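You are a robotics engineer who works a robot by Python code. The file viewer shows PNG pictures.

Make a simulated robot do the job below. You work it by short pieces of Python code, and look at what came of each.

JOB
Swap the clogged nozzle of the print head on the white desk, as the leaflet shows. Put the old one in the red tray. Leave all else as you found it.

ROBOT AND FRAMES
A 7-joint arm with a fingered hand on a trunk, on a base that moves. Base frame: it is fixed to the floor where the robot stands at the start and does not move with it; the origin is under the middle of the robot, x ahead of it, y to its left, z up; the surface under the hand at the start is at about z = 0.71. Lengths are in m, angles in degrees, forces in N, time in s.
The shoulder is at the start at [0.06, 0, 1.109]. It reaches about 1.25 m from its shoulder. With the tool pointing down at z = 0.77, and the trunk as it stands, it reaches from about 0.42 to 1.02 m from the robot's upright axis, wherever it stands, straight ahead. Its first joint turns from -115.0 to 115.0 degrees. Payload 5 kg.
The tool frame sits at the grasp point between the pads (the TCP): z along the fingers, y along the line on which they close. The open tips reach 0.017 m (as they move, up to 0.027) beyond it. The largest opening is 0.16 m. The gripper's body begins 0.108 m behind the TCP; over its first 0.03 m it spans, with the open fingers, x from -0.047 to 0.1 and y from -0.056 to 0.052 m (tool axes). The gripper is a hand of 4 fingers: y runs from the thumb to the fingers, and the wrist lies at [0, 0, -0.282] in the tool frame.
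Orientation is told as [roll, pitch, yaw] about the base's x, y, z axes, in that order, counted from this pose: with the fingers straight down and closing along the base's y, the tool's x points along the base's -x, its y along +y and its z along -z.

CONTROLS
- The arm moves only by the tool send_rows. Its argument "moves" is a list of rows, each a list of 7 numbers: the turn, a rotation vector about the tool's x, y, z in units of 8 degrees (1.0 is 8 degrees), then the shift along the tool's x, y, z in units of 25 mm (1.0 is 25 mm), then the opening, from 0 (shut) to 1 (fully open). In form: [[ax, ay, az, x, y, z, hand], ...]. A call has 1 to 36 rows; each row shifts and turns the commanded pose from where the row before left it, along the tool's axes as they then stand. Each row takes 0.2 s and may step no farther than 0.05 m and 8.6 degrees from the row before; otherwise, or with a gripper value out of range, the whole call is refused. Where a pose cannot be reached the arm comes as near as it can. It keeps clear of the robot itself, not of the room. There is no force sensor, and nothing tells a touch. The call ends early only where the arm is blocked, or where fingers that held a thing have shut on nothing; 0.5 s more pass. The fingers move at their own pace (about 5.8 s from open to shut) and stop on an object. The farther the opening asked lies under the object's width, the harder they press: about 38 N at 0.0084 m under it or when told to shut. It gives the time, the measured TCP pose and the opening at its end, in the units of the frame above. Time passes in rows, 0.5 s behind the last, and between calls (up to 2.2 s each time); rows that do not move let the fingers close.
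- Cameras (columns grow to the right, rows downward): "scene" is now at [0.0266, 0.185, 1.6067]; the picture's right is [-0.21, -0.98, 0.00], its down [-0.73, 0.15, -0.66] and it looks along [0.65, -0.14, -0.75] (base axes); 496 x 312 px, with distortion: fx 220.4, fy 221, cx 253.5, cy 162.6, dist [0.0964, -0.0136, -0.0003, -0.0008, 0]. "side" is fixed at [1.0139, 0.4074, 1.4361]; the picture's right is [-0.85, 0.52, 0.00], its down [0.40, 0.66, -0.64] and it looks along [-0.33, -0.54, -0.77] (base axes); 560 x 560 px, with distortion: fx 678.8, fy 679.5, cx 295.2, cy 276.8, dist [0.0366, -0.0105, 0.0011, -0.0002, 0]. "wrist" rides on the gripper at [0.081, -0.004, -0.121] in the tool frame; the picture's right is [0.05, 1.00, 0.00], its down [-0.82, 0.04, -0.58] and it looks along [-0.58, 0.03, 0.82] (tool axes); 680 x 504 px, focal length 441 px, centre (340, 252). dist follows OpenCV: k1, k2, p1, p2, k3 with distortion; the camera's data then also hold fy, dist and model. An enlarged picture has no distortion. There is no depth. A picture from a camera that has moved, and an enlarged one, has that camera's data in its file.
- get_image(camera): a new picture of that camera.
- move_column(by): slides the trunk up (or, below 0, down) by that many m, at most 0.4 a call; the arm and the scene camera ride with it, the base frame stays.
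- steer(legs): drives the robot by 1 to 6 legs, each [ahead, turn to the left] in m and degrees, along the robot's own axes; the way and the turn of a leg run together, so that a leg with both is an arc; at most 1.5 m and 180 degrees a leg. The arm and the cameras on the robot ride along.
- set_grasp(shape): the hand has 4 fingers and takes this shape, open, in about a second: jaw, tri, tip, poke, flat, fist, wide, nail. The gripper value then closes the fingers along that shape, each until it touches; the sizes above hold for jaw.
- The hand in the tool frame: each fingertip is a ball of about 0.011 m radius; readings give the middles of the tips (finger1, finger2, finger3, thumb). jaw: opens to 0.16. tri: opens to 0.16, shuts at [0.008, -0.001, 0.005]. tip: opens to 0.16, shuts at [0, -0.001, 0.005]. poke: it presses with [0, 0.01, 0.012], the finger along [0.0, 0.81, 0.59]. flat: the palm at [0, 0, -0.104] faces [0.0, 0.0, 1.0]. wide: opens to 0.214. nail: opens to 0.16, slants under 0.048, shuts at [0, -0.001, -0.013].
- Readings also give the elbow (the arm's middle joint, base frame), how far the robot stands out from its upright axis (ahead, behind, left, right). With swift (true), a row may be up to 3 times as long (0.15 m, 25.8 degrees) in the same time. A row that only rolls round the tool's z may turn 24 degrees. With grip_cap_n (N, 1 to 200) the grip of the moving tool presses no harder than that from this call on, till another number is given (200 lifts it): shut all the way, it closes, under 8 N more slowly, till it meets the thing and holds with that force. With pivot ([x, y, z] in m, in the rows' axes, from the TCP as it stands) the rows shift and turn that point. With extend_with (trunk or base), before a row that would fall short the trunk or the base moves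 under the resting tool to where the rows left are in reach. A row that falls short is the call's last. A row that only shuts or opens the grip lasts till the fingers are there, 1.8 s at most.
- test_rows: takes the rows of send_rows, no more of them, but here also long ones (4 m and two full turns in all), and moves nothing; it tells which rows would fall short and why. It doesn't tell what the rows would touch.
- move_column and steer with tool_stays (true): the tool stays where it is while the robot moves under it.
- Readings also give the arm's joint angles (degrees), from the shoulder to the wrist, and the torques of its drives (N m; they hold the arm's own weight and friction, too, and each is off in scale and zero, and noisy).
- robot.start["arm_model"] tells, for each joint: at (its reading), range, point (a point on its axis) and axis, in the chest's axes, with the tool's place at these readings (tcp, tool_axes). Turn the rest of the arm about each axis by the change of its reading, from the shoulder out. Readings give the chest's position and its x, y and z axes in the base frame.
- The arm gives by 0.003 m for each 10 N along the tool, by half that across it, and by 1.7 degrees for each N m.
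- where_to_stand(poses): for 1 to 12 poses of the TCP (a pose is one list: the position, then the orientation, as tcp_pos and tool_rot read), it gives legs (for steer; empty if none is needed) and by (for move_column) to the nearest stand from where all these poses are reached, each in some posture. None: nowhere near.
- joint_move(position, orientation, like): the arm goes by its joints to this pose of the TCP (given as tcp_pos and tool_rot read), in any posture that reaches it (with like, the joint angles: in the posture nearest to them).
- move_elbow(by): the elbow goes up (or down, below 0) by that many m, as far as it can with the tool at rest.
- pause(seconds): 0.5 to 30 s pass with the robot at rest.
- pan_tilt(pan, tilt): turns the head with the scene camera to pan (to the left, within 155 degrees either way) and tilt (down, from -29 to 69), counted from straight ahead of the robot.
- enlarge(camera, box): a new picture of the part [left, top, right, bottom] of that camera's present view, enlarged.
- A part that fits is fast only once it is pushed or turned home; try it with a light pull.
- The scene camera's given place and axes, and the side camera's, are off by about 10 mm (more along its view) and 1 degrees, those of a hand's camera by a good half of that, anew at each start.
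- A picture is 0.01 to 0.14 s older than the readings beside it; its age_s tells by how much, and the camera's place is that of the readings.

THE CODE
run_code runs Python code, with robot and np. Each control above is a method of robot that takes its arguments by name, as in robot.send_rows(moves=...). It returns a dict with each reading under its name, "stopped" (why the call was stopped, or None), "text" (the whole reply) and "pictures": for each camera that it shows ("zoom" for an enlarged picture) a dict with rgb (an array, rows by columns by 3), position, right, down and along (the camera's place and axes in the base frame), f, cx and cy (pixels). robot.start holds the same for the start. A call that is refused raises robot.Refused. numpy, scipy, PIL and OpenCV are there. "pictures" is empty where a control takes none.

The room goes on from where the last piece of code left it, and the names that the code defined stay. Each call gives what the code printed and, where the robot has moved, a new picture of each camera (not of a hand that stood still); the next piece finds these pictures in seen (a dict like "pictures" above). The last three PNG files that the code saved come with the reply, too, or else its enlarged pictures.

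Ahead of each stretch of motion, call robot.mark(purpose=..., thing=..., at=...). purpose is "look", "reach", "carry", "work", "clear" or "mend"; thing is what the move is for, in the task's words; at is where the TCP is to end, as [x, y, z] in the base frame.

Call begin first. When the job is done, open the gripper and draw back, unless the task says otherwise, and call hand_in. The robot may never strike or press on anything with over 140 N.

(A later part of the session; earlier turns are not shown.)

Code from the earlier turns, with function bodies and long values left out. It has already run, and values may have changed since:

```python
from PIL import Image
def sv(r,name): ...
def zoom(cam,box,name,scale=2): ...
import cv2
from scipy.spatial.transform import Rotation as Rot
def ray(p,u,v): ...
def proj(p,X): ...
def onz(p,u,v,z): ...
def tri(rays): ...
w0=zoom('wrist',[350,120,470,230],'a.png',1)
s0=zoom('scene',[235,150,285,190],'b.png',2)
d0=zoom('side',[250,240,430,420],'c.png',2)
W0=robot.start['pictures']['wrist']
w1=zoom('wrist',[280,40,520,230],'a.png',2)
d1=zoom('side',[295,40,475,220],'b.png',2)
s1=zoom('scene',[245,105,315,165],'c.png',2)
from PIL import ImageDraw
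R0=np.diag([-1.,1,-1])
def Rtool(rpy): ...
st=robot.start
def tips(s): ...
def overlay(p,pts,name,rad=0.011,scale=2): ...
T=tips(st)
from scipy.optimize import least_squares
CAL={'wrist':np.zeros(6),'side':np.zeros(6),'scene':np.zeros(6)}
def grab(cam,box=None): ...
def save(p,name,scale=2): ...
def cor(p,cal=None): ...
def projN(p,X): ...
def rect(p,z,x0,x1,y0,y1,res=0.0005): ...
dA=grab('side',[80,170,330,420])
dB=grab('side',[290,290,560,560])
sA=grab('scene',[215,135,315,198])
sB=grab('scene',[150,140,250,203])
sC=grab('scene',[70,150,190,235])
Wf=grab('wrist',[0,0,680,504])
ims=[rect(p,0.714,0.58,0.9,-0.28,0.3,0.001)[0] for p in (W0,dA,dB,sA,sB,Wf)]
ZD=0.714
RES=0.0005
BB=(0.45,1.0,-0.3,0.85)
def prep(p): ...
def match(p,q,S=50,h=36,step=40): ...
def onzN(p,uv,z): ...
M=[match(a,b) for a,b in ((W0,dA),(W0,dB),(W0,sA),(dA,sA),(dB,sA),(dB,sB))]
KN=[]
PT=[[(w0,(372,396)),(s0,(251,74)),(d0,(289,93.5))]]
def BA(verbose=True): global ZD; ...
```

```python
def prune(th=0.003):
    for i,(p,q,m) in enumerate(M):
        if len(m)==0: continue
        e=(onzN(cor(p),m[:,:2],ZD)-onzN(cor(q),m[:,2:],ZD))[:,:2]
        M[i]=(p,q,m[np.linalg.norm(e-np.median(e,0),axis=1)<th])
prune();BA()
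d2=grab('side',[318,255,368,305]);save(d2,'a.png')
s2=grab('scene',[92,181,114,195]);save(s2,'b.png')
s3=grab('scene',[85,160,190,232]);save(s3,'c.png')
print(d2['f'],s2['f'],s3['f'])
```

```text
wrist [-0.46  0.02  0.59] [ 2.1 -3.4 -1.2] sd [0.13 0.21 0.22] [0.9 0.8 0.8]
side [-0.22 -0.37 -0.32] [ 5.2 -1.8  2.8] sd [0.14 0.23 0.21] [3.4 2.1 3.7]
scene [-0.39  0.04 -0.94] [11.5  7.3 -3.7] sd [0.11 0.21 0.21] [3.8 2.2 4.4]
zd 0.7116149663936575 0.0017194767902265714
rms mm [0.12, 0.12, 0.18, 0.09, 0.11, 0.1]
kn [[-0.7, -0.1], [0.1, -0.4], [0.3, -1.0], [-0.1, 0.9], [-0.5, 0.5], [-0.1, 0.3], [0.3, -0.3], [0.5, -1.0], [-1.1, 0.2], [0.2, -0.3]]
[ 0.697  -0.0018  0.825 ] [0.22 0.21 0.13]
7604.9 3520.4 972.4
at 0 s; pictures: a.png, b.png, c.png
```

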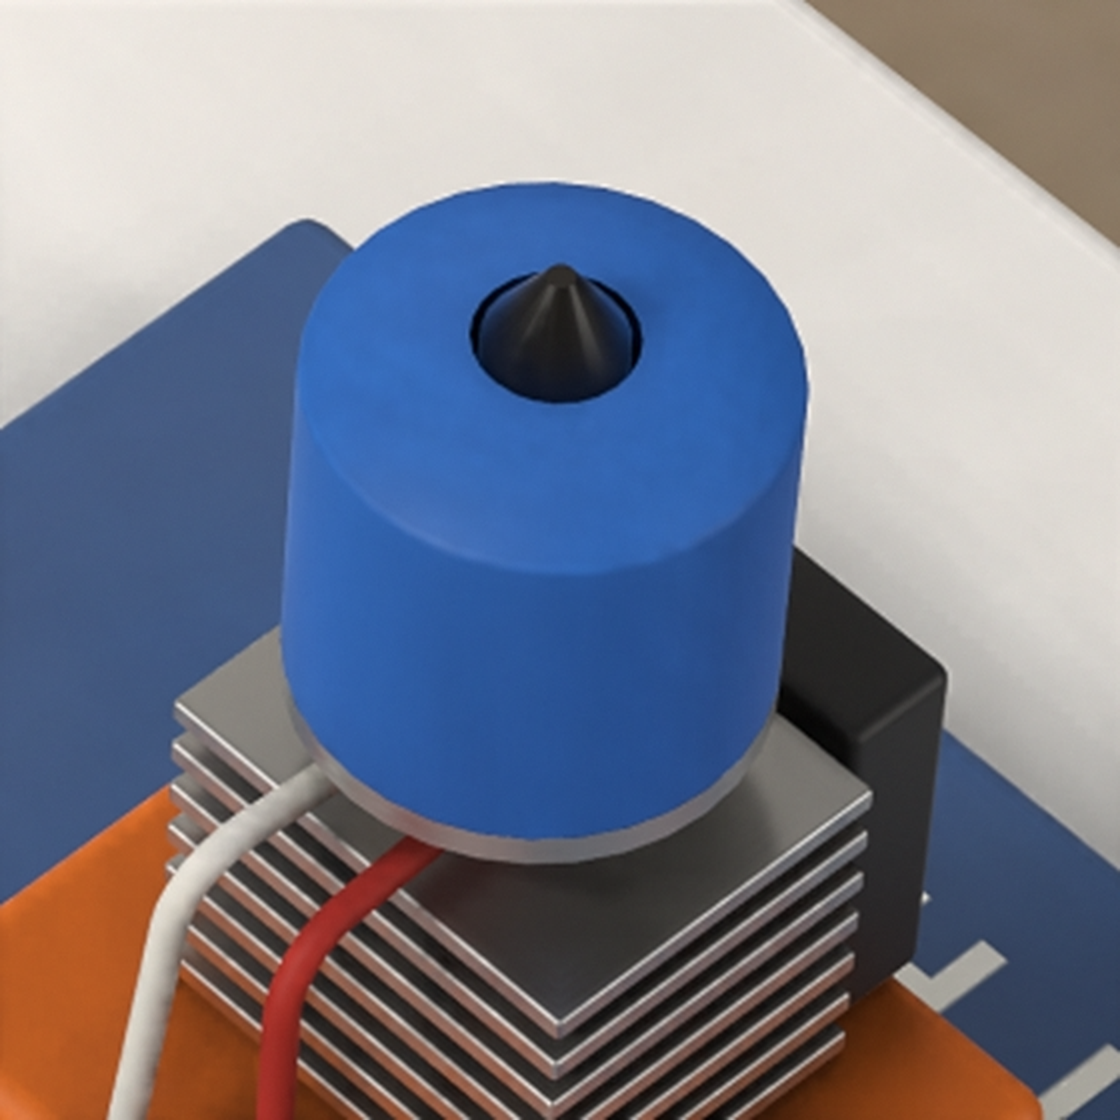

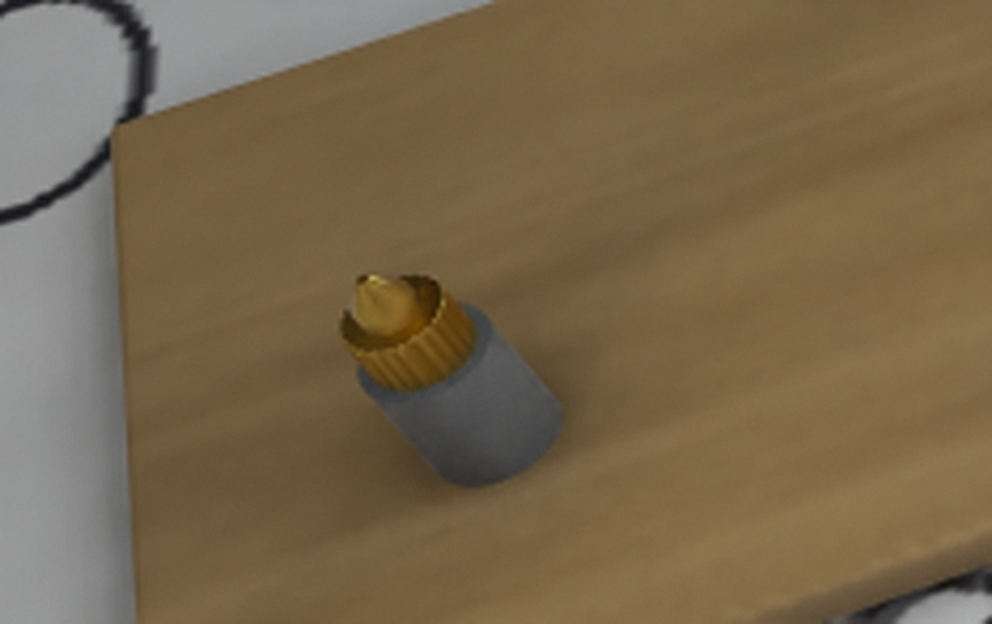

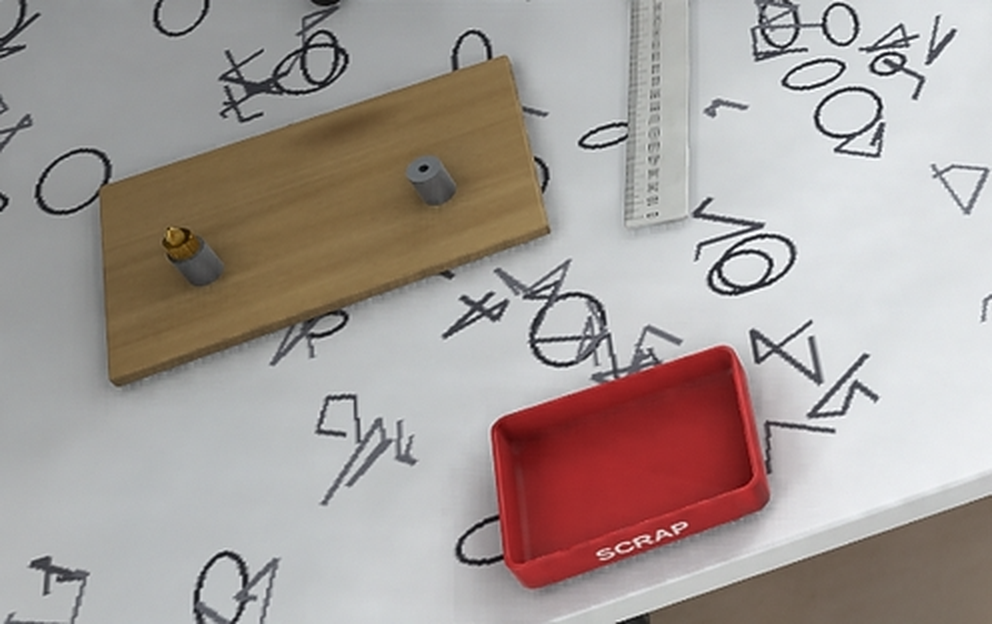

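```python
def circ(p,cs,name,scale=2,pts=()):
    q=cor(p);im=Image.fromarray(p['rgb']); im=im.resize((im.width*scale,im.height*scale),Image.LANCZOS)
    dr=ImageDraw.Draw(im);t=np.linspace(0,2*np.pi,60)
    for (x,y,z,r) in cs:
        P=np.stack([x+r*np.cos(t),y+r*np.sin(t),z+0*t],-1)
        dr.line([tuple(a) for a in projN(q,P)*scale],fill=(255,255,0),width=1)
    for X in pts:
        u,v=proj(q,X)*scale
        dr.line([(u-6,v),(u+6,v)],fill=(0,255,0));dr.line([(u,v-6),(u,v+6)],fill=(0,255,0))
    im.save(name)
def zon(p,u,v,xy):
    o,d=ray(cor(p),u,v);t=((np.array(xy)-o[:2])@d[:2])/(d[:2]@d[:2]);return o+t*d
H=np.array([0.697,-0.0018])
q=cor(d2);dirc=(q['position'][:2]-H);dirc/=np.linalg.norm(dirc)
dist=(np.r_[H,0.82]-q['position'])@q['along'];mm=dist/d2['f']/2
print('dia',508*mm,'hole',170*mm)
print('tip',zon(d2,560/2,275/2,H),'holetop',zon(d2,556/2,337/2,H),'shoulder',zon(d2,550/2,574/2,H+dirc*0.0135),'bottom',zon(d2,535/2,838/2,H+dirc*0.0135),'flange',zon(d2,535/2,863/2,H+dirc*0.0135))
q=cor(s3)
for n,uv,z in [('b1',(100,186),.722),('b2',(508,56),.722),('b3',(547,224),.722),('b4',(110,376),.722),('post',(203,268),.722),('post2',(437,189),.722),('t1',(491,421),.737),('t2',(735,344),.737),('t3',(764,482),.737),('t4',(507,568),.737),('t4b',(525,589),.712),('t3b',(771,507),.712)]:
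    print(n,onz(q,uv[0]/2,uv[1]/2,z).round(4))
q=cor(s2);N=onz(q,497/2,428/2,0.722);print(N);mm=((N-q['position'])@q['along'])/s2['f']/2;print(mm*140,mm*110)
print('posttop',zon(s2,424/2,358/2,N[:2]),'collar top',zon(s2,392/2,313/2,N[:2]),'tip',zon(s2,364/2,279/2,N[:2]))
print(robot.where_to_stand(poses=[[0.697,-0.002,0.82,0,0,0],[N[0],N[1],0.76,0,0,0],[0.58,0.42,0.76,0,0,0]])['text'])
```

```text
dia 0.026703021013334702 hole 0.008936050339108069
tip [ 0.6970039  -0.00180296  0.82961532] holetop [ 0.69695884 -0.00176874  0.82459247] shoulder [0.70457166 0.00940294 0.82154827] bottom [0.70427966 0.00962641 0.79936226] flange [0.70419181 0.00969377 0.79722198]
b1 [0.7949 0.793  0.722 ]
b2 [0.8518 0.5836 0.722 ]
b3 [0.7221 0.5475 0.722 ]
b4 [0.6646 0.7565 0.722 ]
post [0.7264 0.7249 0.722 ]
post2 [0.7581 0.6099 0.722 ]
t1 [0.5907 0.5548 0.737 ]
t2 [0.6139 0.438  0.737 ]
t3 [0.5307 0.4201 0.737 ]
t4 [0.5076 0.5371 0.737 ]
t4b [0.5088 0.5376 0.712 ]
t3b [0.5308 0.4232 0.712 ]
[0.72498788 0.72333335 0.722     ]
0.02079696235024152 0.016340470418046905
posttop [0.72421854 0.72432524 0.7416123 ] collar top [0.72460693 0.72382521 0.75238785] tip [0.72467412 0.72373856 0.76080855]
legs: [[0.0, 45.0], [0.2121, 0.0], [0.0, -45.0]]
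by: 0.0
at 0 s; pictures: scene, wrist, side
```

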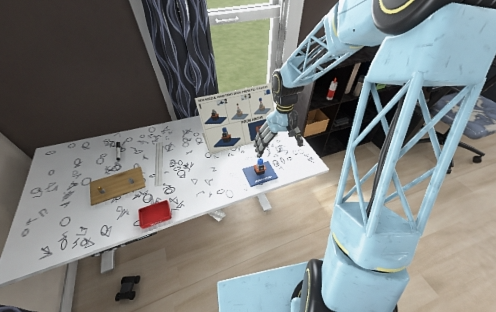

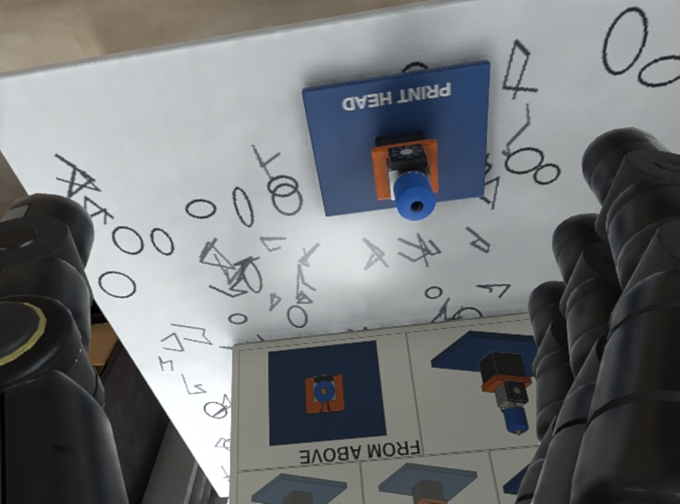

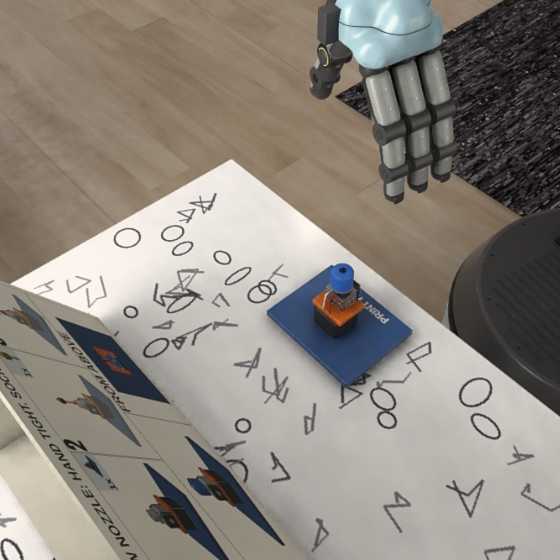

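```python
def show(r):
    for k in ('stopped','time_s','tcp_pos','tool_rot','width','fingertips','joint angles','joint torques','robot x, y, heading','chest position'): print(k,r.get(k))
robot.mark(purpose='reach',thing='sock of the print head',at=[0.697,-0.002,0.818])
r=robot.steer(legs=[[0.08,5]]);show(r)
r=robot.set_grasp(shape='tip');show(r)
last=r
t=robot.test_rows(moves=[[0,0,1,1,0,0,1]]);print({k:v for k,v in t.items() if k!='pictures'})
```

```text
stopped None
time_s 1.3
tcp_pos [0.7193, -0.0007, 0.9638]
tool_rot [-0.1, 0.1, 5.1]
width 0.16
fingertips [[0.03, 0.09, 0.0061], [0.001, 0.0906, 0.0054], [-0.0306, 0.0905, 0.0058], [0.0001, -0.0925, 0.0042]]
joint angles [27.0, 24.6, 25.5, 114.2, -14.8, 44.3, -82.8]
joint torques [1.37, -31.43, 3.77, -11.86, -0.04, 0.51, -0.28]
robot x, y, heading [0.0845, 0.0016, 5.2]
chest position [0.082, 0.003, 1.109]
stopped None
time_s 2.2
tcp_pos [0.7171, 0.0007, 0.9635]
tool_rot [-0.1, 0.0, 5.1]
width 0.16
fingertips [[0.0298, 0.1217, -0.0117], [0.001, 0.0906, 0.0054], [-0.0295, 0.1205, -0.0114], [0.0004, -0.0931, 0.0037]]
joint angles [27.0, 24.6, 25.5, 114.2, -14.8, 44.3, -82.8]
joint torques [-0.08, -31.2, 4.2, -11.17, 0.12, 0.31, -0.33]
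robot x, y, heading [0.0842, 0.0015, 5.2]
chest position [0.0813, 0.0035, 1.1084]
{'stopped': None, 'text': 'every row is in reach\nfingertips at the last pose, as now bent (base frame): [[0.671, 0.12, 0.976], [0.699, 0.087, 0.958], [0.73, 0.117, 0.976], [0.69, -0.095, 0.96]]', 'every row is in reach': '', 'fingertips at the last pose, as now bent (base frame)': [[0.671, 0.12, 0.976], [0.699, 0.087, 0.958], [0.73, 0.117, 0.976], [0.69, -0.095, 0.96]]}
at 2 s; pictures: scene, wrist, side
```

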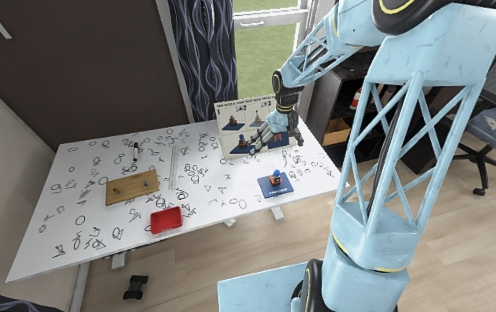

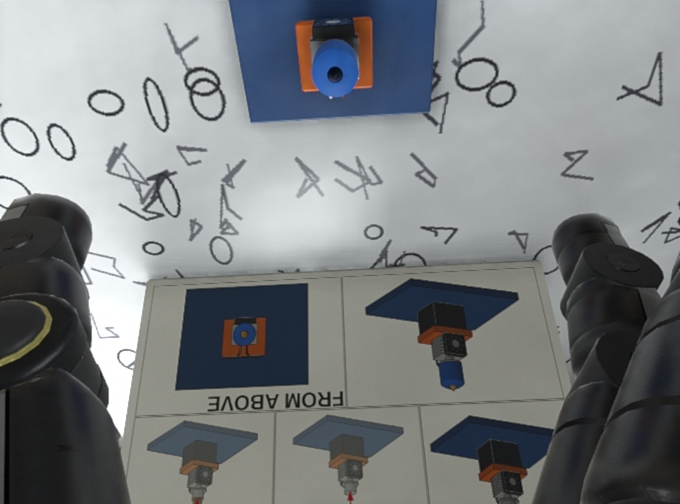

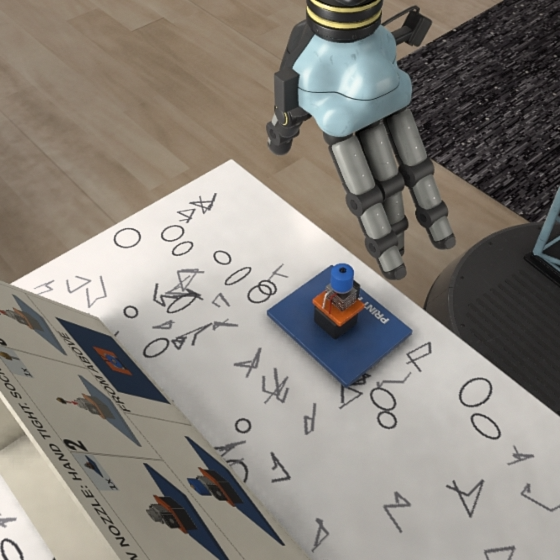

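```python
Wb=grab('wrist');wb=grab('wrist',[280,20,393,104]);save(wb,'a.png',2)
print({k:v for k,v in Wb.items() if k!='rgb'})
dC=grab('side',[150,260,450,560])
sD=grab('scene',[225,140,345,215]);sE=grab('scene',[95,150,215,235])
db=grab('side',[255,90,465,300])
new=[match(a,b) for a,b in ((Wb,W0),(Wb,dA),(Wb,dB),(sD,dA),(sD,dB),(sE,sC))]
for p,q,m in new:
    e=(onzN(cor(p),m[:,:2],ZD)-onzN(cor(q),m[:,2:],ZD))[:,:2]*1e3;print(len(m),np.median(e,0).round(2),e.std(0).round(2))
overlay(cor(db),tips(last),'b.png');overlay(cor(Wb),tips(last),'c.png')
```

```text
{'position': array([ 0.6389, -0.0113,  1.0857]), 'right': array([-0.1412,  0.99  ,  0.0014]), 'down': array([0.8076, 0.1143, 0.5786]), 'along': array([ 0.5727,  0.0828, -0.8156]), 'f': 441.1, 'cx': 340.0, 'cy': 252.0, 'age_s': 0.022, 'cam': 'wrist'}
122 [ 1.86 -0.43] [0.72 0.54]
90 [ 1.88 -0.44] [0.12 0.2 ]
30 [1.81 0.19] [0.15 0.13]
83 [ 1.44 -0.29] [0.1 0.1]
36 [ 1.28 -0.1 ] [0.08 0.1 ]
181 [ 1.17 -0.13] [2.09 0.61]
at 2 s; pictures: a.png, b.png, c.png
```

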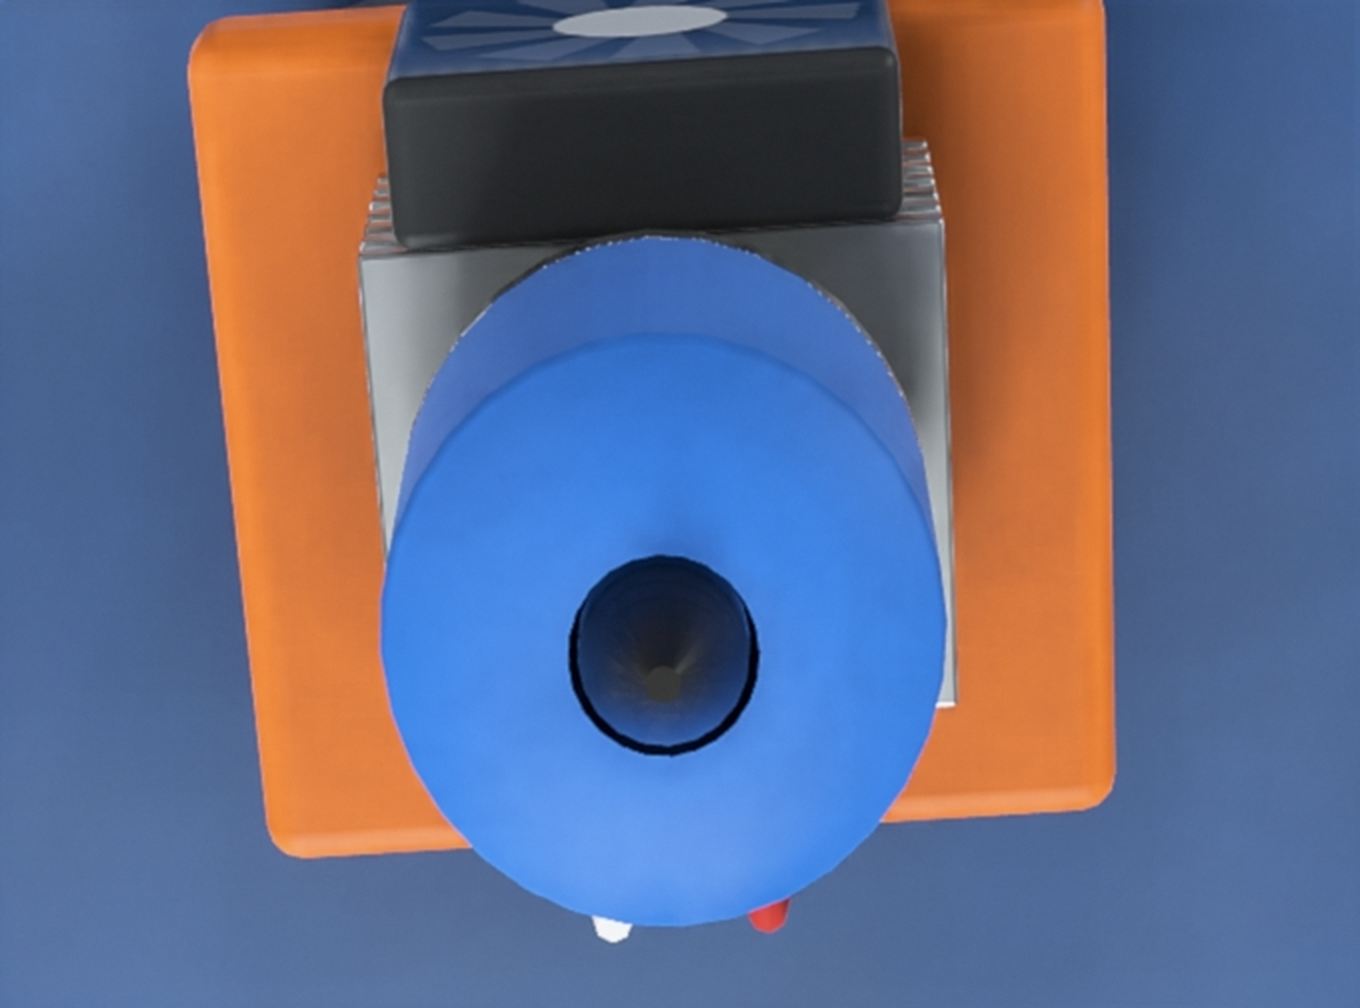

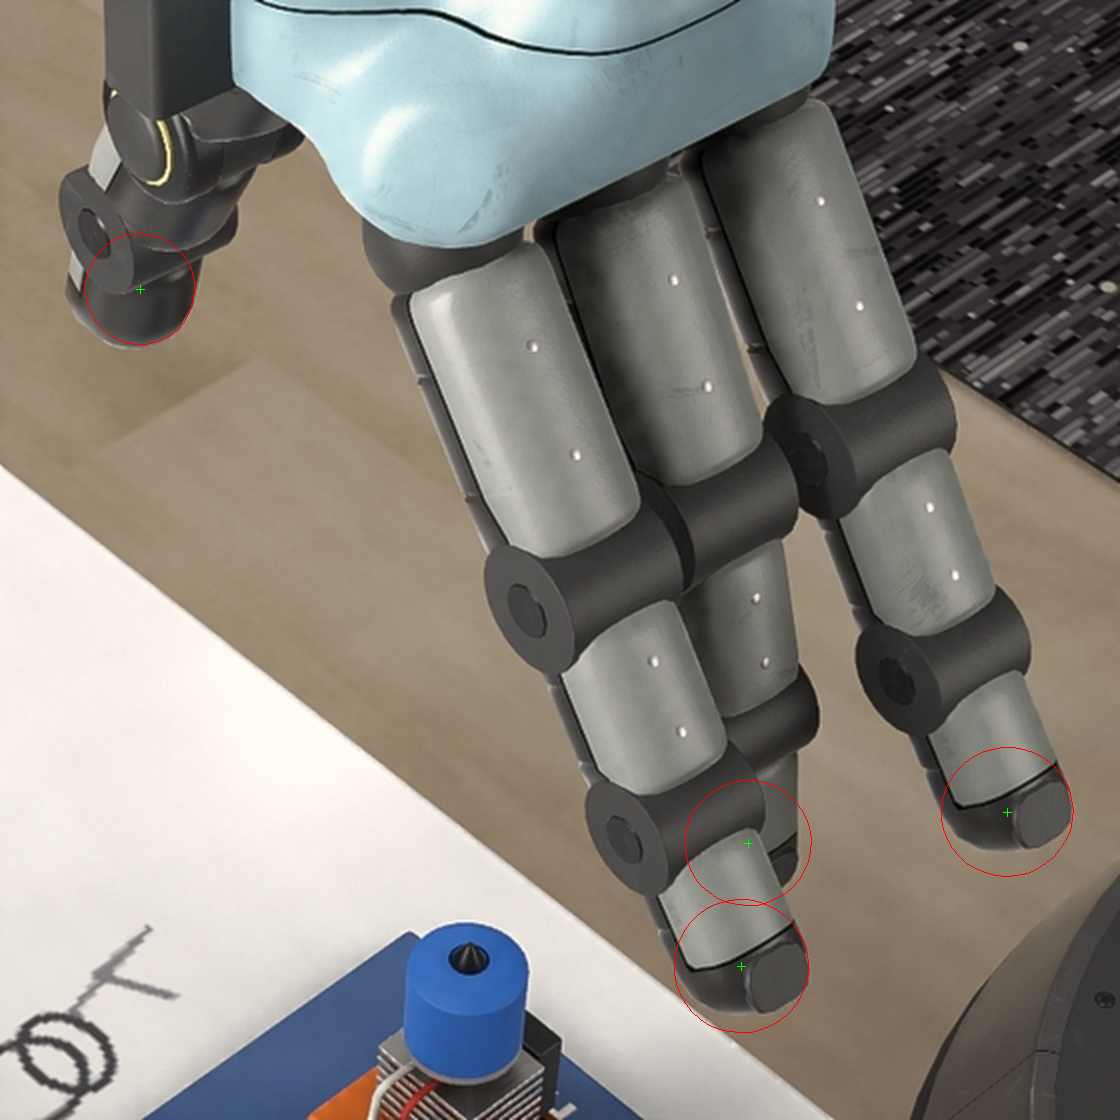

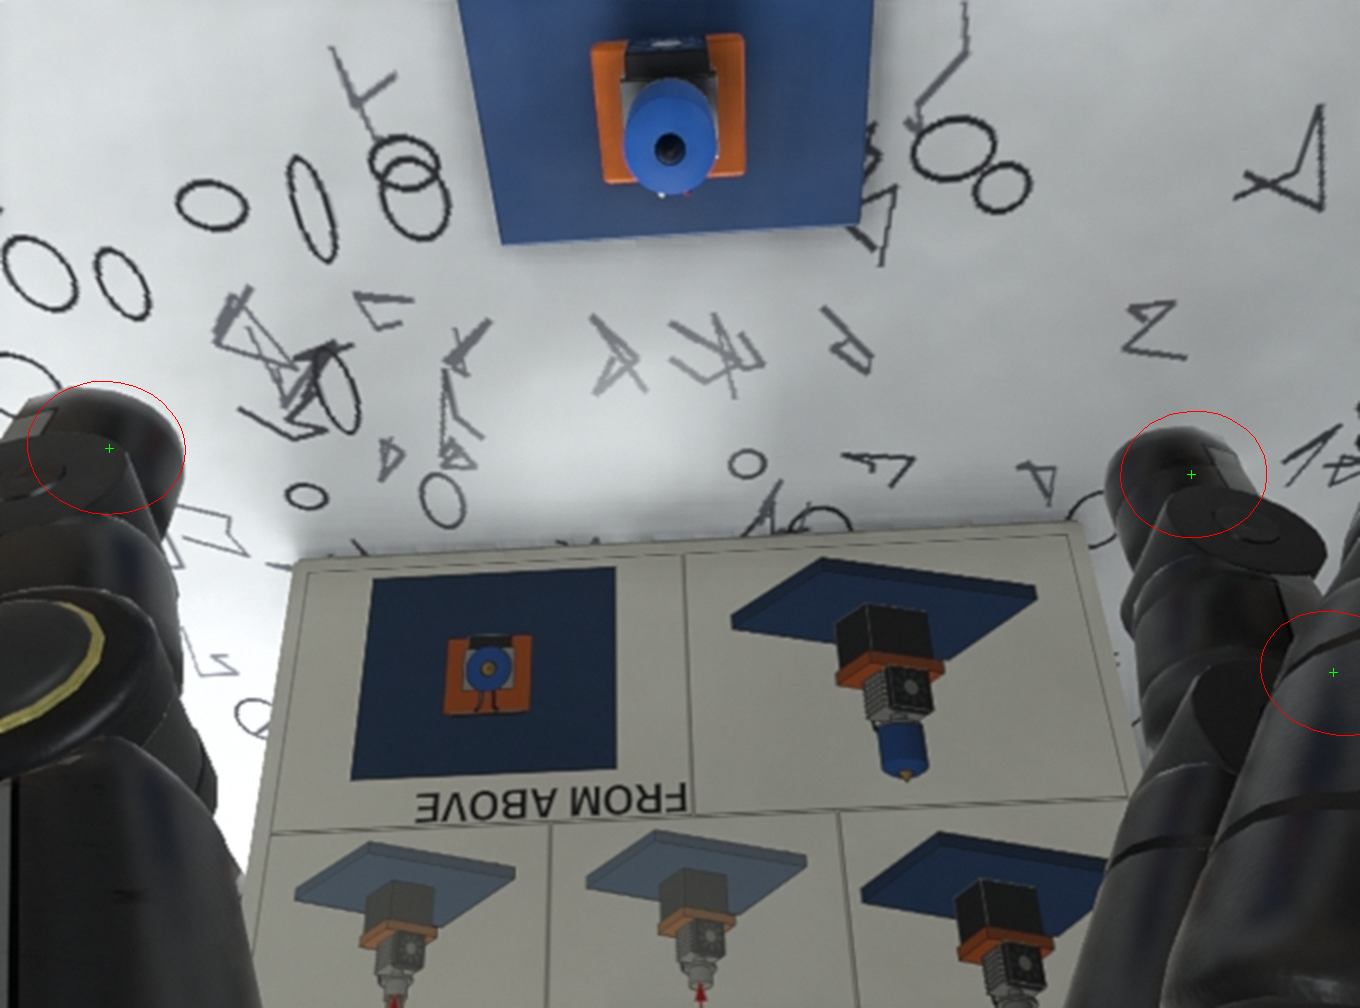

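```python
def tcp_from_wrist(p):
    R=np.array([p['right'],p['down'],p['along']]).T
    Rt=R@RCT.T;return np.array(p['position'])-Rt@PCT,Rt
Rs=Rtool([-0.06,0.0,-0.06]);RCT=Rs.T@np.array([W0['right'],W0['down'],W0['along']]).T;PCT=Rs.T@(W0['position']-np.array(st['tcp_pos']))
print(PCT,tcp_from_wrist(Wb)[0],tcp_from_wrist(seen['wrist'])[0])
CP=np.array([0.7184,0.0,0.9641]);CR=Rtool([-0.05,0.02,5.1])
LOG=[]
def yawof(R): return Rot.from_matrix(R@R0.T).as_euler('xyz',degrees=True)
def mkrows(poses):
    P,R=CP.copy(),CR.copy();rows=[]
    for p,Rn,w in poses:
        rows.append(list(np.degrees(Rot.from_matrix(R.T@Rn).as_rotvec())/8)+list(R.T@(np.array(p)-P)/0.025)+[float(np.clip(w/0.16,0,1))])
        rows[-1]=[0.0 if abs(a)<1e-7 else float(a) for a in rows[-1]]
        P,R=np.array(p,float),Rn
    return rows
def run(poses,quiet=False,**kw):
    global CP,CR,last
    for i in range(0,len(poses),36):
        ch=poses[i:i+36]
        r=robot.send_rows(moves=mkrows(ch),**kw);last=r
        CP,CR=np.array(ch[-1][0],float),ch[-1][1]
        LOG.append((CP.copy(),CR.copy(),{k:v for k,v in r.items() if k!='pictures'}))
        if r['stopped']:
            print('STOPPED',r['text']);return r
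    print('t',r['time_s'],'cmd',CP.round(4),yawof(CR).round(1),'read-cmd mm',((np.array(r['tcp_pos'])-CP)*1e3).round(1),r['tool_rot'],'w',r['width'])
    if not quiet: print(' tips',r['fingertips'][1],r['fingertips'][3],'\n q',r['joint angles'],'tau',r['joint torques'],'chest',r['chest position'])
    return r
def ease(n): 
    t=np.arange(1,n+1)/n;return 0.5-0.5*np.cos(np.pi*t)
YAW=5.1
def line(p1,yaw1,w,n,p0=None,yaw0=None):
    p0=CP if p0 is None else np.array(p0);yaw0=YAW if yaw0 is None else yaw0
    return [(p0+(np.array(p1)-p0)*s,Rtool([0,0,yaw0+(yaw1-yaw0)*s]),w) for s in ease(n)]
robot.mark(purpose='reach',thing='sock of the print head',at=[0.698,-0.002,0.818])
r=run(line([0.698,-0.001,0.86],5.1,0.046,14))
print(r['text'])
```

```text
[ 0.08049566 -0.0043109  -0.12089555] [ 7.18724997e-01 -5.30555990e-05  9.64818265e-01] [ 7.18724997e-01 -5.30555990e-05  9.64818265e-01]
t 5.4 cmd [ 0.698 -0.001  0.86 ] [0.  0.  5.1] read-cmd mm [ 0.5 -0.1 -0.4] [-0.1, 0.0, 5.1] w 0.0459
 tips [-0.0003, 0.0333, 0.0062] [-0.0004, -0.0358, 0.0043] 
 q [23.3, 31.9, 20.7, 119.6, -20.7, 31.9, -77.8] tau [0.61, -34.15, 4.11, -9.0, 0.0, 0.4, -0.24] chest [0.0813, 0.0034, 1.1084]
time_s: 5.4
tcp_pos: [0.6985, -0.0011, 0.8596]
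tool_rot: [-0.1, 0.0, 5.1]
width: 0.0459
shape: tip
fingertips: [[0.0304, 0.1186, -0.0094], [-0.0003, 0.0333, 0.0062], [-0.0293, 0.1178, -0.0089], [-0.0004, -0.0358, 0.0043]]
joint angles: [23.3, 31.9, 20.7, 119.6, -20.7, 31.9, -77.8]
joint torques: [0.61, -34.15, 4.11, -9.0, 0.0, 0.4, -0.24]
elbow: [0.428, -0.072, 1.5114]
joints allow a turn about the tool's z of: [320.0, -130.0]
trunk travel left (down, up): [-0.464, 0.526]
robot x, y, heading: [0.0842, 0.0015, 5.2]
stands out: [0.677, 0.31, 0.35, 0.35]
chest position: [0.0813, 0.0034, 1.1084]
chest axes: [[0.996, 0.089, -0.0001], [-0.089, 0.996, 0.0], [0.0001, 0.0, 1.0]]
head pan, tilt: [-11.9, 48.4]
at 5 s; pictures: scene, wrist, side
```

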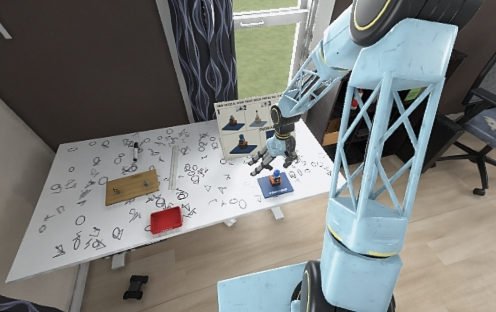

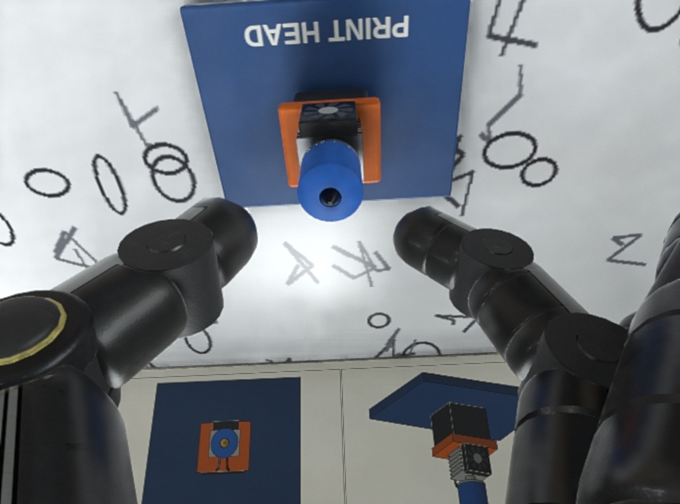

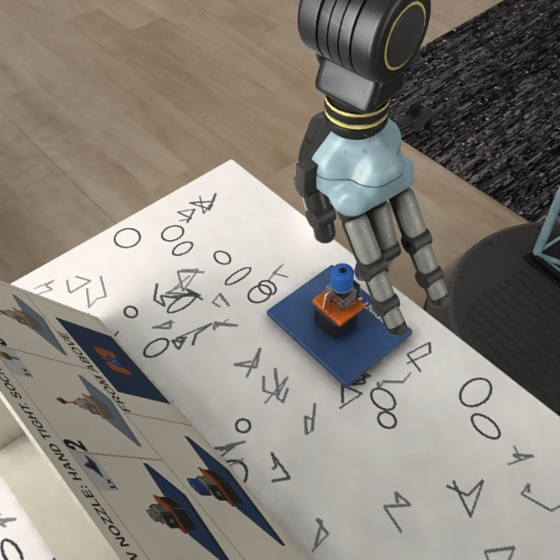

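```python
DEL={}
def fid(p): return (p['cam'],)+tuple(np.round(p['position'],4))+tuple(np.round(p['right'],3))
def cor(p,cal=None,dl=None):
    c=(cal or CAL)[p['cam']]
    if '_R' not in p:
        R=np.array([p['right'],p['down'],p['along']]).T
        U,_,Vt=np.linalg.svd(R);p['_R']=U@Vt;p['_fid']=fid(p)
    R=p['_R'];pos=np.array(p['position'])
    d=(DEL if dl is None else dl).get(p['_fid'])
    if d is not None: R=cv2.Rodrigues(np.array(d[:3]))[0]@R;pos=pos+d[3:]
    R2=R@cv2.Rodrigues(np.array(c[:3]))[0]
    q=dict(p);q['position']=pos+R@c[3:];q['right'],q['down'],q['along']=R2.T
    return q
def BA(verbose=True):
    global ZD
    names=['wrist','side','scene']
    ps=[p for m in M for p in m[:2]]+[p for o in PT for p,_ in o]
    fids=list(dict.fromkeys(fid(p) for p in ps if p['cam']!='side'))
    def un(x): return {n:x[6*i:6*i+6] for i,n in enumerate(names)},x[18],{f:x[19+6*i:25+6*i] for i,f in enumerate(fids)}
    def res(x,split=False):
        cal,z,dl=un(x);r=[]
        for p,q,m in M:
            if len(m)==0: r.append(np.zeros(0));continue
            r.append(((onzN(cor(p,cal,dl),m[:,:2],z)-onzN(cor(q,cal,dl),m[:,2:],z))[:,:2]).ravel()/0.0002/max(1,np.sqrt(len(m)/10)))
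        rk=[]
        for p,X,uv,s in KN:
            q=cor(p,cal,{});rk.append((proj(q,X)-uv)/p['f']*((X-q['position'])@q['along'])/s)
        rp=[]
        for obs in PT:
            rs=[ray(cor(p,cal,dl),*uv) for p,uv in obs];X,_=tri(rs)
            for o,d in rs: rp.append(np.cross(X-o,d)/0.00015)
        pr=np.r_[cal['wrist'][:3]/0.008,cal['wrist'][3:]/0.004,cal['side'][:3]/0.015,cal['side'][3:]/0.01,cal['scene'][:3]/0.015,cal['scene'][3:]/0.01,(z-0.712)/0.003]
        pf=(x[19:].reshape(-1,6)/np.r_[[0.0008]*3,[0.0007]*3]).ravel()
        if split: return r,rk,rp
        return np.concatenate(r+rk+rp+[pr,pf])
    x0=np.r_[CAL['wrist'],CAL['side'],CAL['scene'],ZD,np.ravel([DEL.get(f,np.zeros(6)) for f in fids])]
    s=least_squares(res,x0,loss='soft_l1',f_scale=2,x_scale=0.001)
    cal,ZD,dl=un(s.x);CAL.update(cal);DEL.update(dl)
    sd=np.sqrt(np.diag(np.linalg.inv(s.jac.T@s.jac)))
    if verbose:
        for i,n in enumerate(names): print(n,np.degrees(cal[n][:3]).round(2),(cal[n][3:]*1e3).round(1),'sd',np.degrees(sd[6*i:6*i+3]).round(2),(sd[6*i+3:6*i+6]*1e3).round(1))
        print('zd',ZD,sd[18]);r,rk,rp=res(s.x,True)
        for f in fids: print(f[0],np.array(f[1:4]),np.degrees(dl[f][:3]).round(2),(dl[f][3:]*1e3).round(1))
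        print('rms mm',[round(float(np.sqrt((a**2).mean())*0.2*max(1,np.sqrt(len(a)/20))),2) for a in r if len(a)]);print('kn',np.round(rk,1).tolist())
        for obs in PT:
            X,e=tri([ray(cor(p),*uv) for p,uv in obs]);print(X.round(4),np.round(np.array(e)*1e3,2))
Wc=grab('wrist');wc=grab('wrist',[170,110,490,347]);save(wc,'a.png',2)
wc2=grab('wrist',[275,145,388,229]);save(wc2,'b.png',1)
sc=grab('scene',[250,145,306,190]);save(sc,'c.png',2)
stc=last
M+=new+[match(Wc,dA),match(Wc,dC),match(Wc,Wb)];prune(0.0015)
PT[0]+= [(wb,(664/2,655/2)),(d2,(278,168.5))]
BA()
```

```text
wrist [-0.51 -0.06  0.68] [ 2.5 -3.7 -1.5] sd [0.04 0.13 0.18] [0.6 0.6 0.7]
side [-0.22 -0.28 -0.23] [ 3.3 -1.5  1.2] sd [0.03 0.14 0.17] [2.2 0.9 2.8]
scene [-0.38  0.08 -0.82] [10.5  7.3 -5.5] sd [0.05 0.15 0.17] [2.6 1.  3.4]
zd 0.7115033171899775 0.0012723762502643684
wrist [ 0.5542 -0.0642  1.0851] [ 0.01  0.   -0.02] [0.3 0.  0.3]
scene [0.0266 0.185  1.6067] [-0.01 -0.01 -0.  ] [ 0.2 -0.  -0.1]
wrist [ 0.6389 -0.0113  1.0857] [ 0.01  0.   -0.  ] [-0.9  0.  -0.4]
scene [0.0907 0.1902 1.6067] [ 0.    0.01 -0.01] [-0.2 -0.2  0.1]
wrist [ 0.617  -0.0123  0.9811] [-0.02 -0.01  0.01] [0.3 0.2 0.2]
rms mm [0.12, 0.12, 0.18, 0.09, 0.09, 0.09, 0.13, 0.09, 0.09, 0.08, 0.08, 0.1, 0.11, 0.07, 0.18]
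kn [[-0.9, -0.0], [-0.0, -0.3], [0.2, -1.0], [-0.1, 1.2], [-0.4, 0.4], [0.1, 0.2], [0.6, -0.4], [0.6, -0.8], [-0.9, 0.3], [0.1, -0.3]]
[ 0.6977 -0.0017  0.8249] [0.16 0.32 0.09 0.11 0.15]
at 5 s; pictures: a.png, b.png, c.png
```

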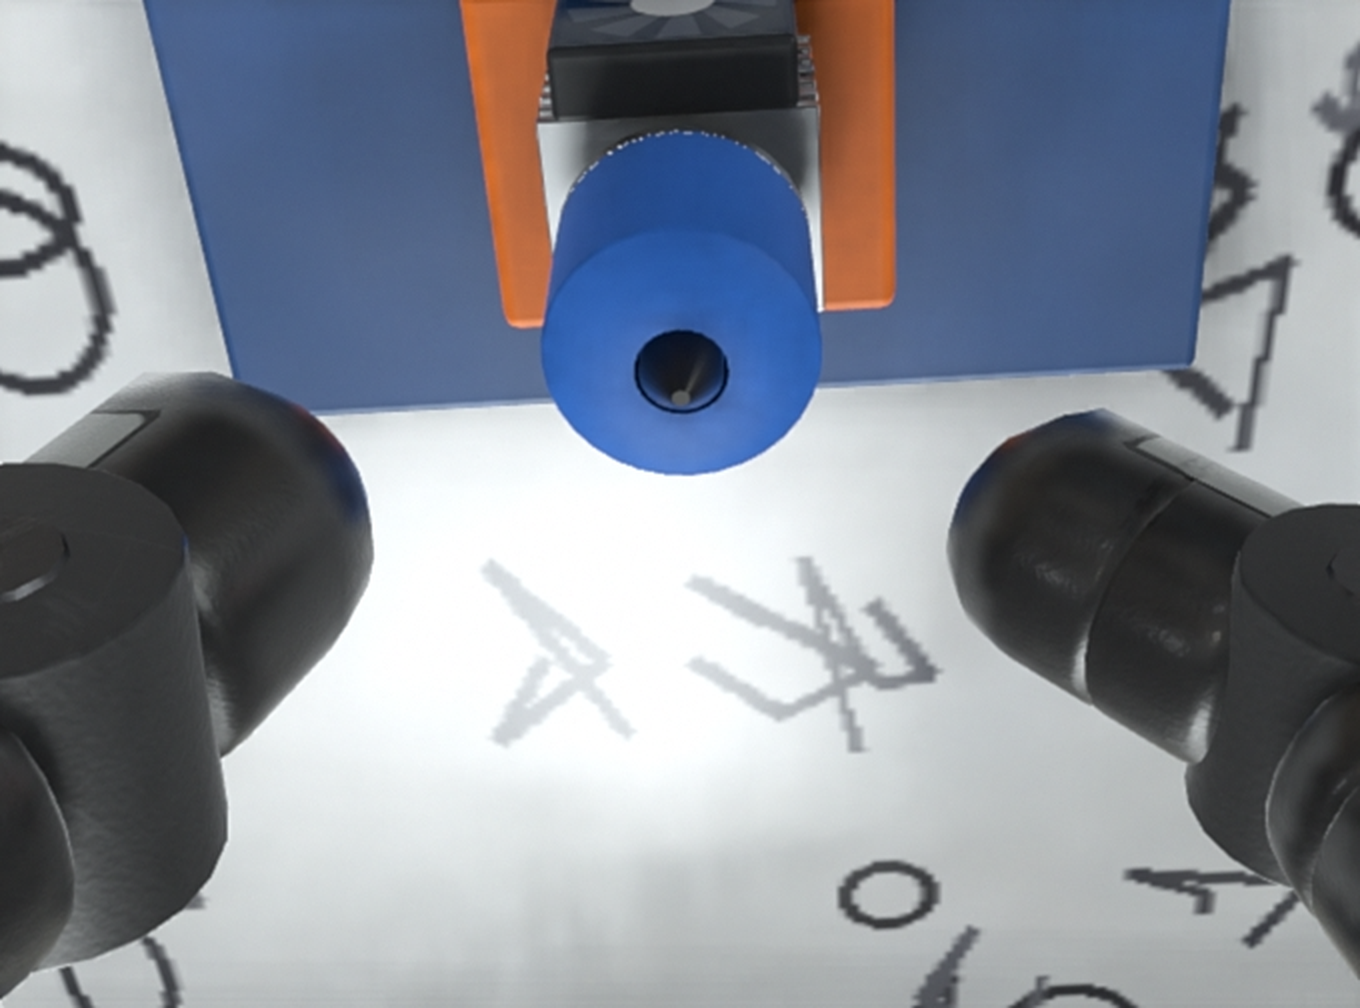

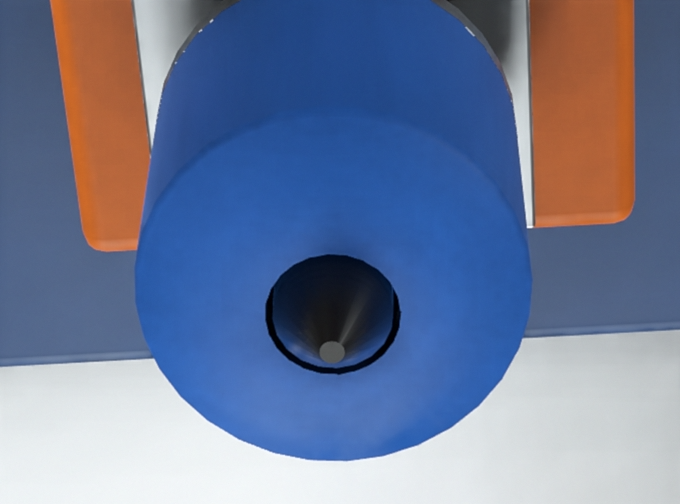

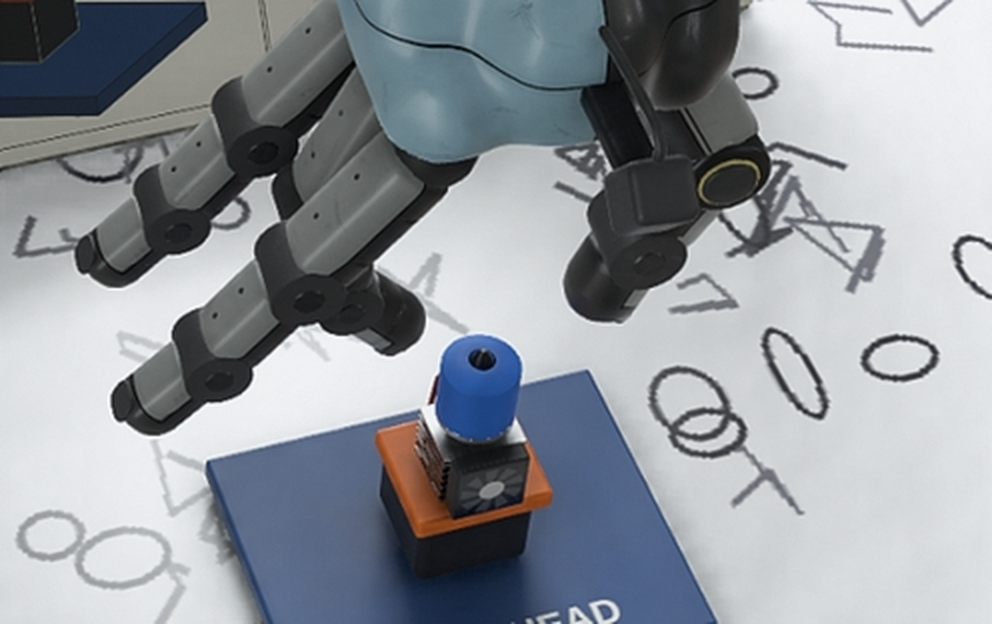

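```python
PT[0]+=[(wc2,(333,314)),(sc,(482/2,359.5/2))]
PT.append([(wc2,(331.5,351.5)),(wb,(663/2,684/2)),(d2,(280,137.5)),(w0,(377,413))])
BA()
def ov2(p,name,ft,rads=(0.0107,0.0128),scale=2,P=None,R=None):
    if P is None: P,R=tcp_from_wrist(p) if p['cam']=='wrist' else (CP,CR)
    q=cor(p,None,{}) if p['cam']=='wrist' else cor(p)
    im=Image.fromarray(p['rgb']); im=im.resize((im.width*scale,im.height*scale),Image.LANCZOS);dr=ImageDraw.Draw(im)
    for x,rad in zip(ft,rads):
        X=P+R@np.array(x);d=X-q['position'];d/=np.linalg.norm(d)
        a=np.cross(d,[0.3,0.2,1]);a/=np.linalg.norm(a);b=np.cross(d,a)
        dr.line([tuple(proj(q,X+rad*(a*np.cos(t)+b*np.sin(t)))*scale) for t in np.linspace(0,2*np.pi,60)],fill=(255,0,0))
        u,v=proj(q,X)*scale;dr.line([(u-4,v),(u+4,v)],fill=(0,255,0));dr.line([(u,v-4),(u,v+4)],fill=(0,255,0));print(name,round(u),round(v))
    im.save(name)
ft=[[0,0.0338,0.006],[0,-0.0358,0.004]]
ov2(wc,'a.png',ft);ov2(sc,'b.png',ft)
dc=grab('side',[295,200,405,310]);ov2(dc,'c.png',ft)
print(tcp_from_wrist(Wc)[0])
```

```text
wrist [-0.52 -0.07  0.7 ] [ 2.5 -3.8 -1.5] sd [0.04 0.13 0.18] [0.6 0.6 0.7]
side [-0.22 -0.27 -0.22] [ 3.1 -1.6  1.2] sd [0.03 0.14 0.17] [2.1 0.9 2.8]
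scene [-0.38  0.08 -0.8 ] [10.3  7.3 -5.4] sd [0.04 0.15 0.17] [2.6 1.  3.4]
zd 0.7115507461846868 0.0012665096143764272
wrist [ 0.5542 -0.0642  1.0851] [ 0.02  0.01 -0.02] [0.3 0.  0.3]
scene [0.0266 0.185  1.6067] [-0.02 -0.01 -0.  ] [ 0.2 -0.1 -0. ]
wrist [ 0.6389 -0.0113  1.0857] [ 0.01  0.01 -0.  ] [-0.9  0.  -0.4]
scene [0.0907 0.1902 1.6067] [ 0.    0.01 -0.01] [-0.2 -0.2  0.1]
wrist [ 0.617  -0.0123  0.9811] [-0.02 -0.02  0.01] [0.3 0.3 0.2]
scene [0.0907 0.1901 1.6067] [0.01 0.   0.  ] [-0.   0.1 -0. ]
rms mm [0.12, 0.12, 0.18, 0.09, 0.09, 0.09, 0.13, 0.09, 0.09, 0.09, 0.08, 0.1, 0.1, 0.08, 0.18]
kn [[-0.9, -0.0], [-0.0, -0.4], [0.2, -1.0], [-0.1, 1.2], [-0.3, 0.4], [0.1, 0.3], [0.6, -0.4], [0.6, -0.8], [-0.9, 0.3], [0.1, -0.3]]
[ 0.6977 -0.0017  0.825 ] [0.13 0.34 0.09 0.09 0.15 0.08 0.01]
[ 0.6978 -0.0017  0.83  ] [0.07 0.01 0.07 0.02]
a.png 1104 552
a.png 238 539
b.png 386 317
b.png 596 282
c.png 696 737
c.png 305 349
[ 0.69660238 -0.00108     0.86007876]
at 5 s; pictures: a.png, b.png, c.png
```

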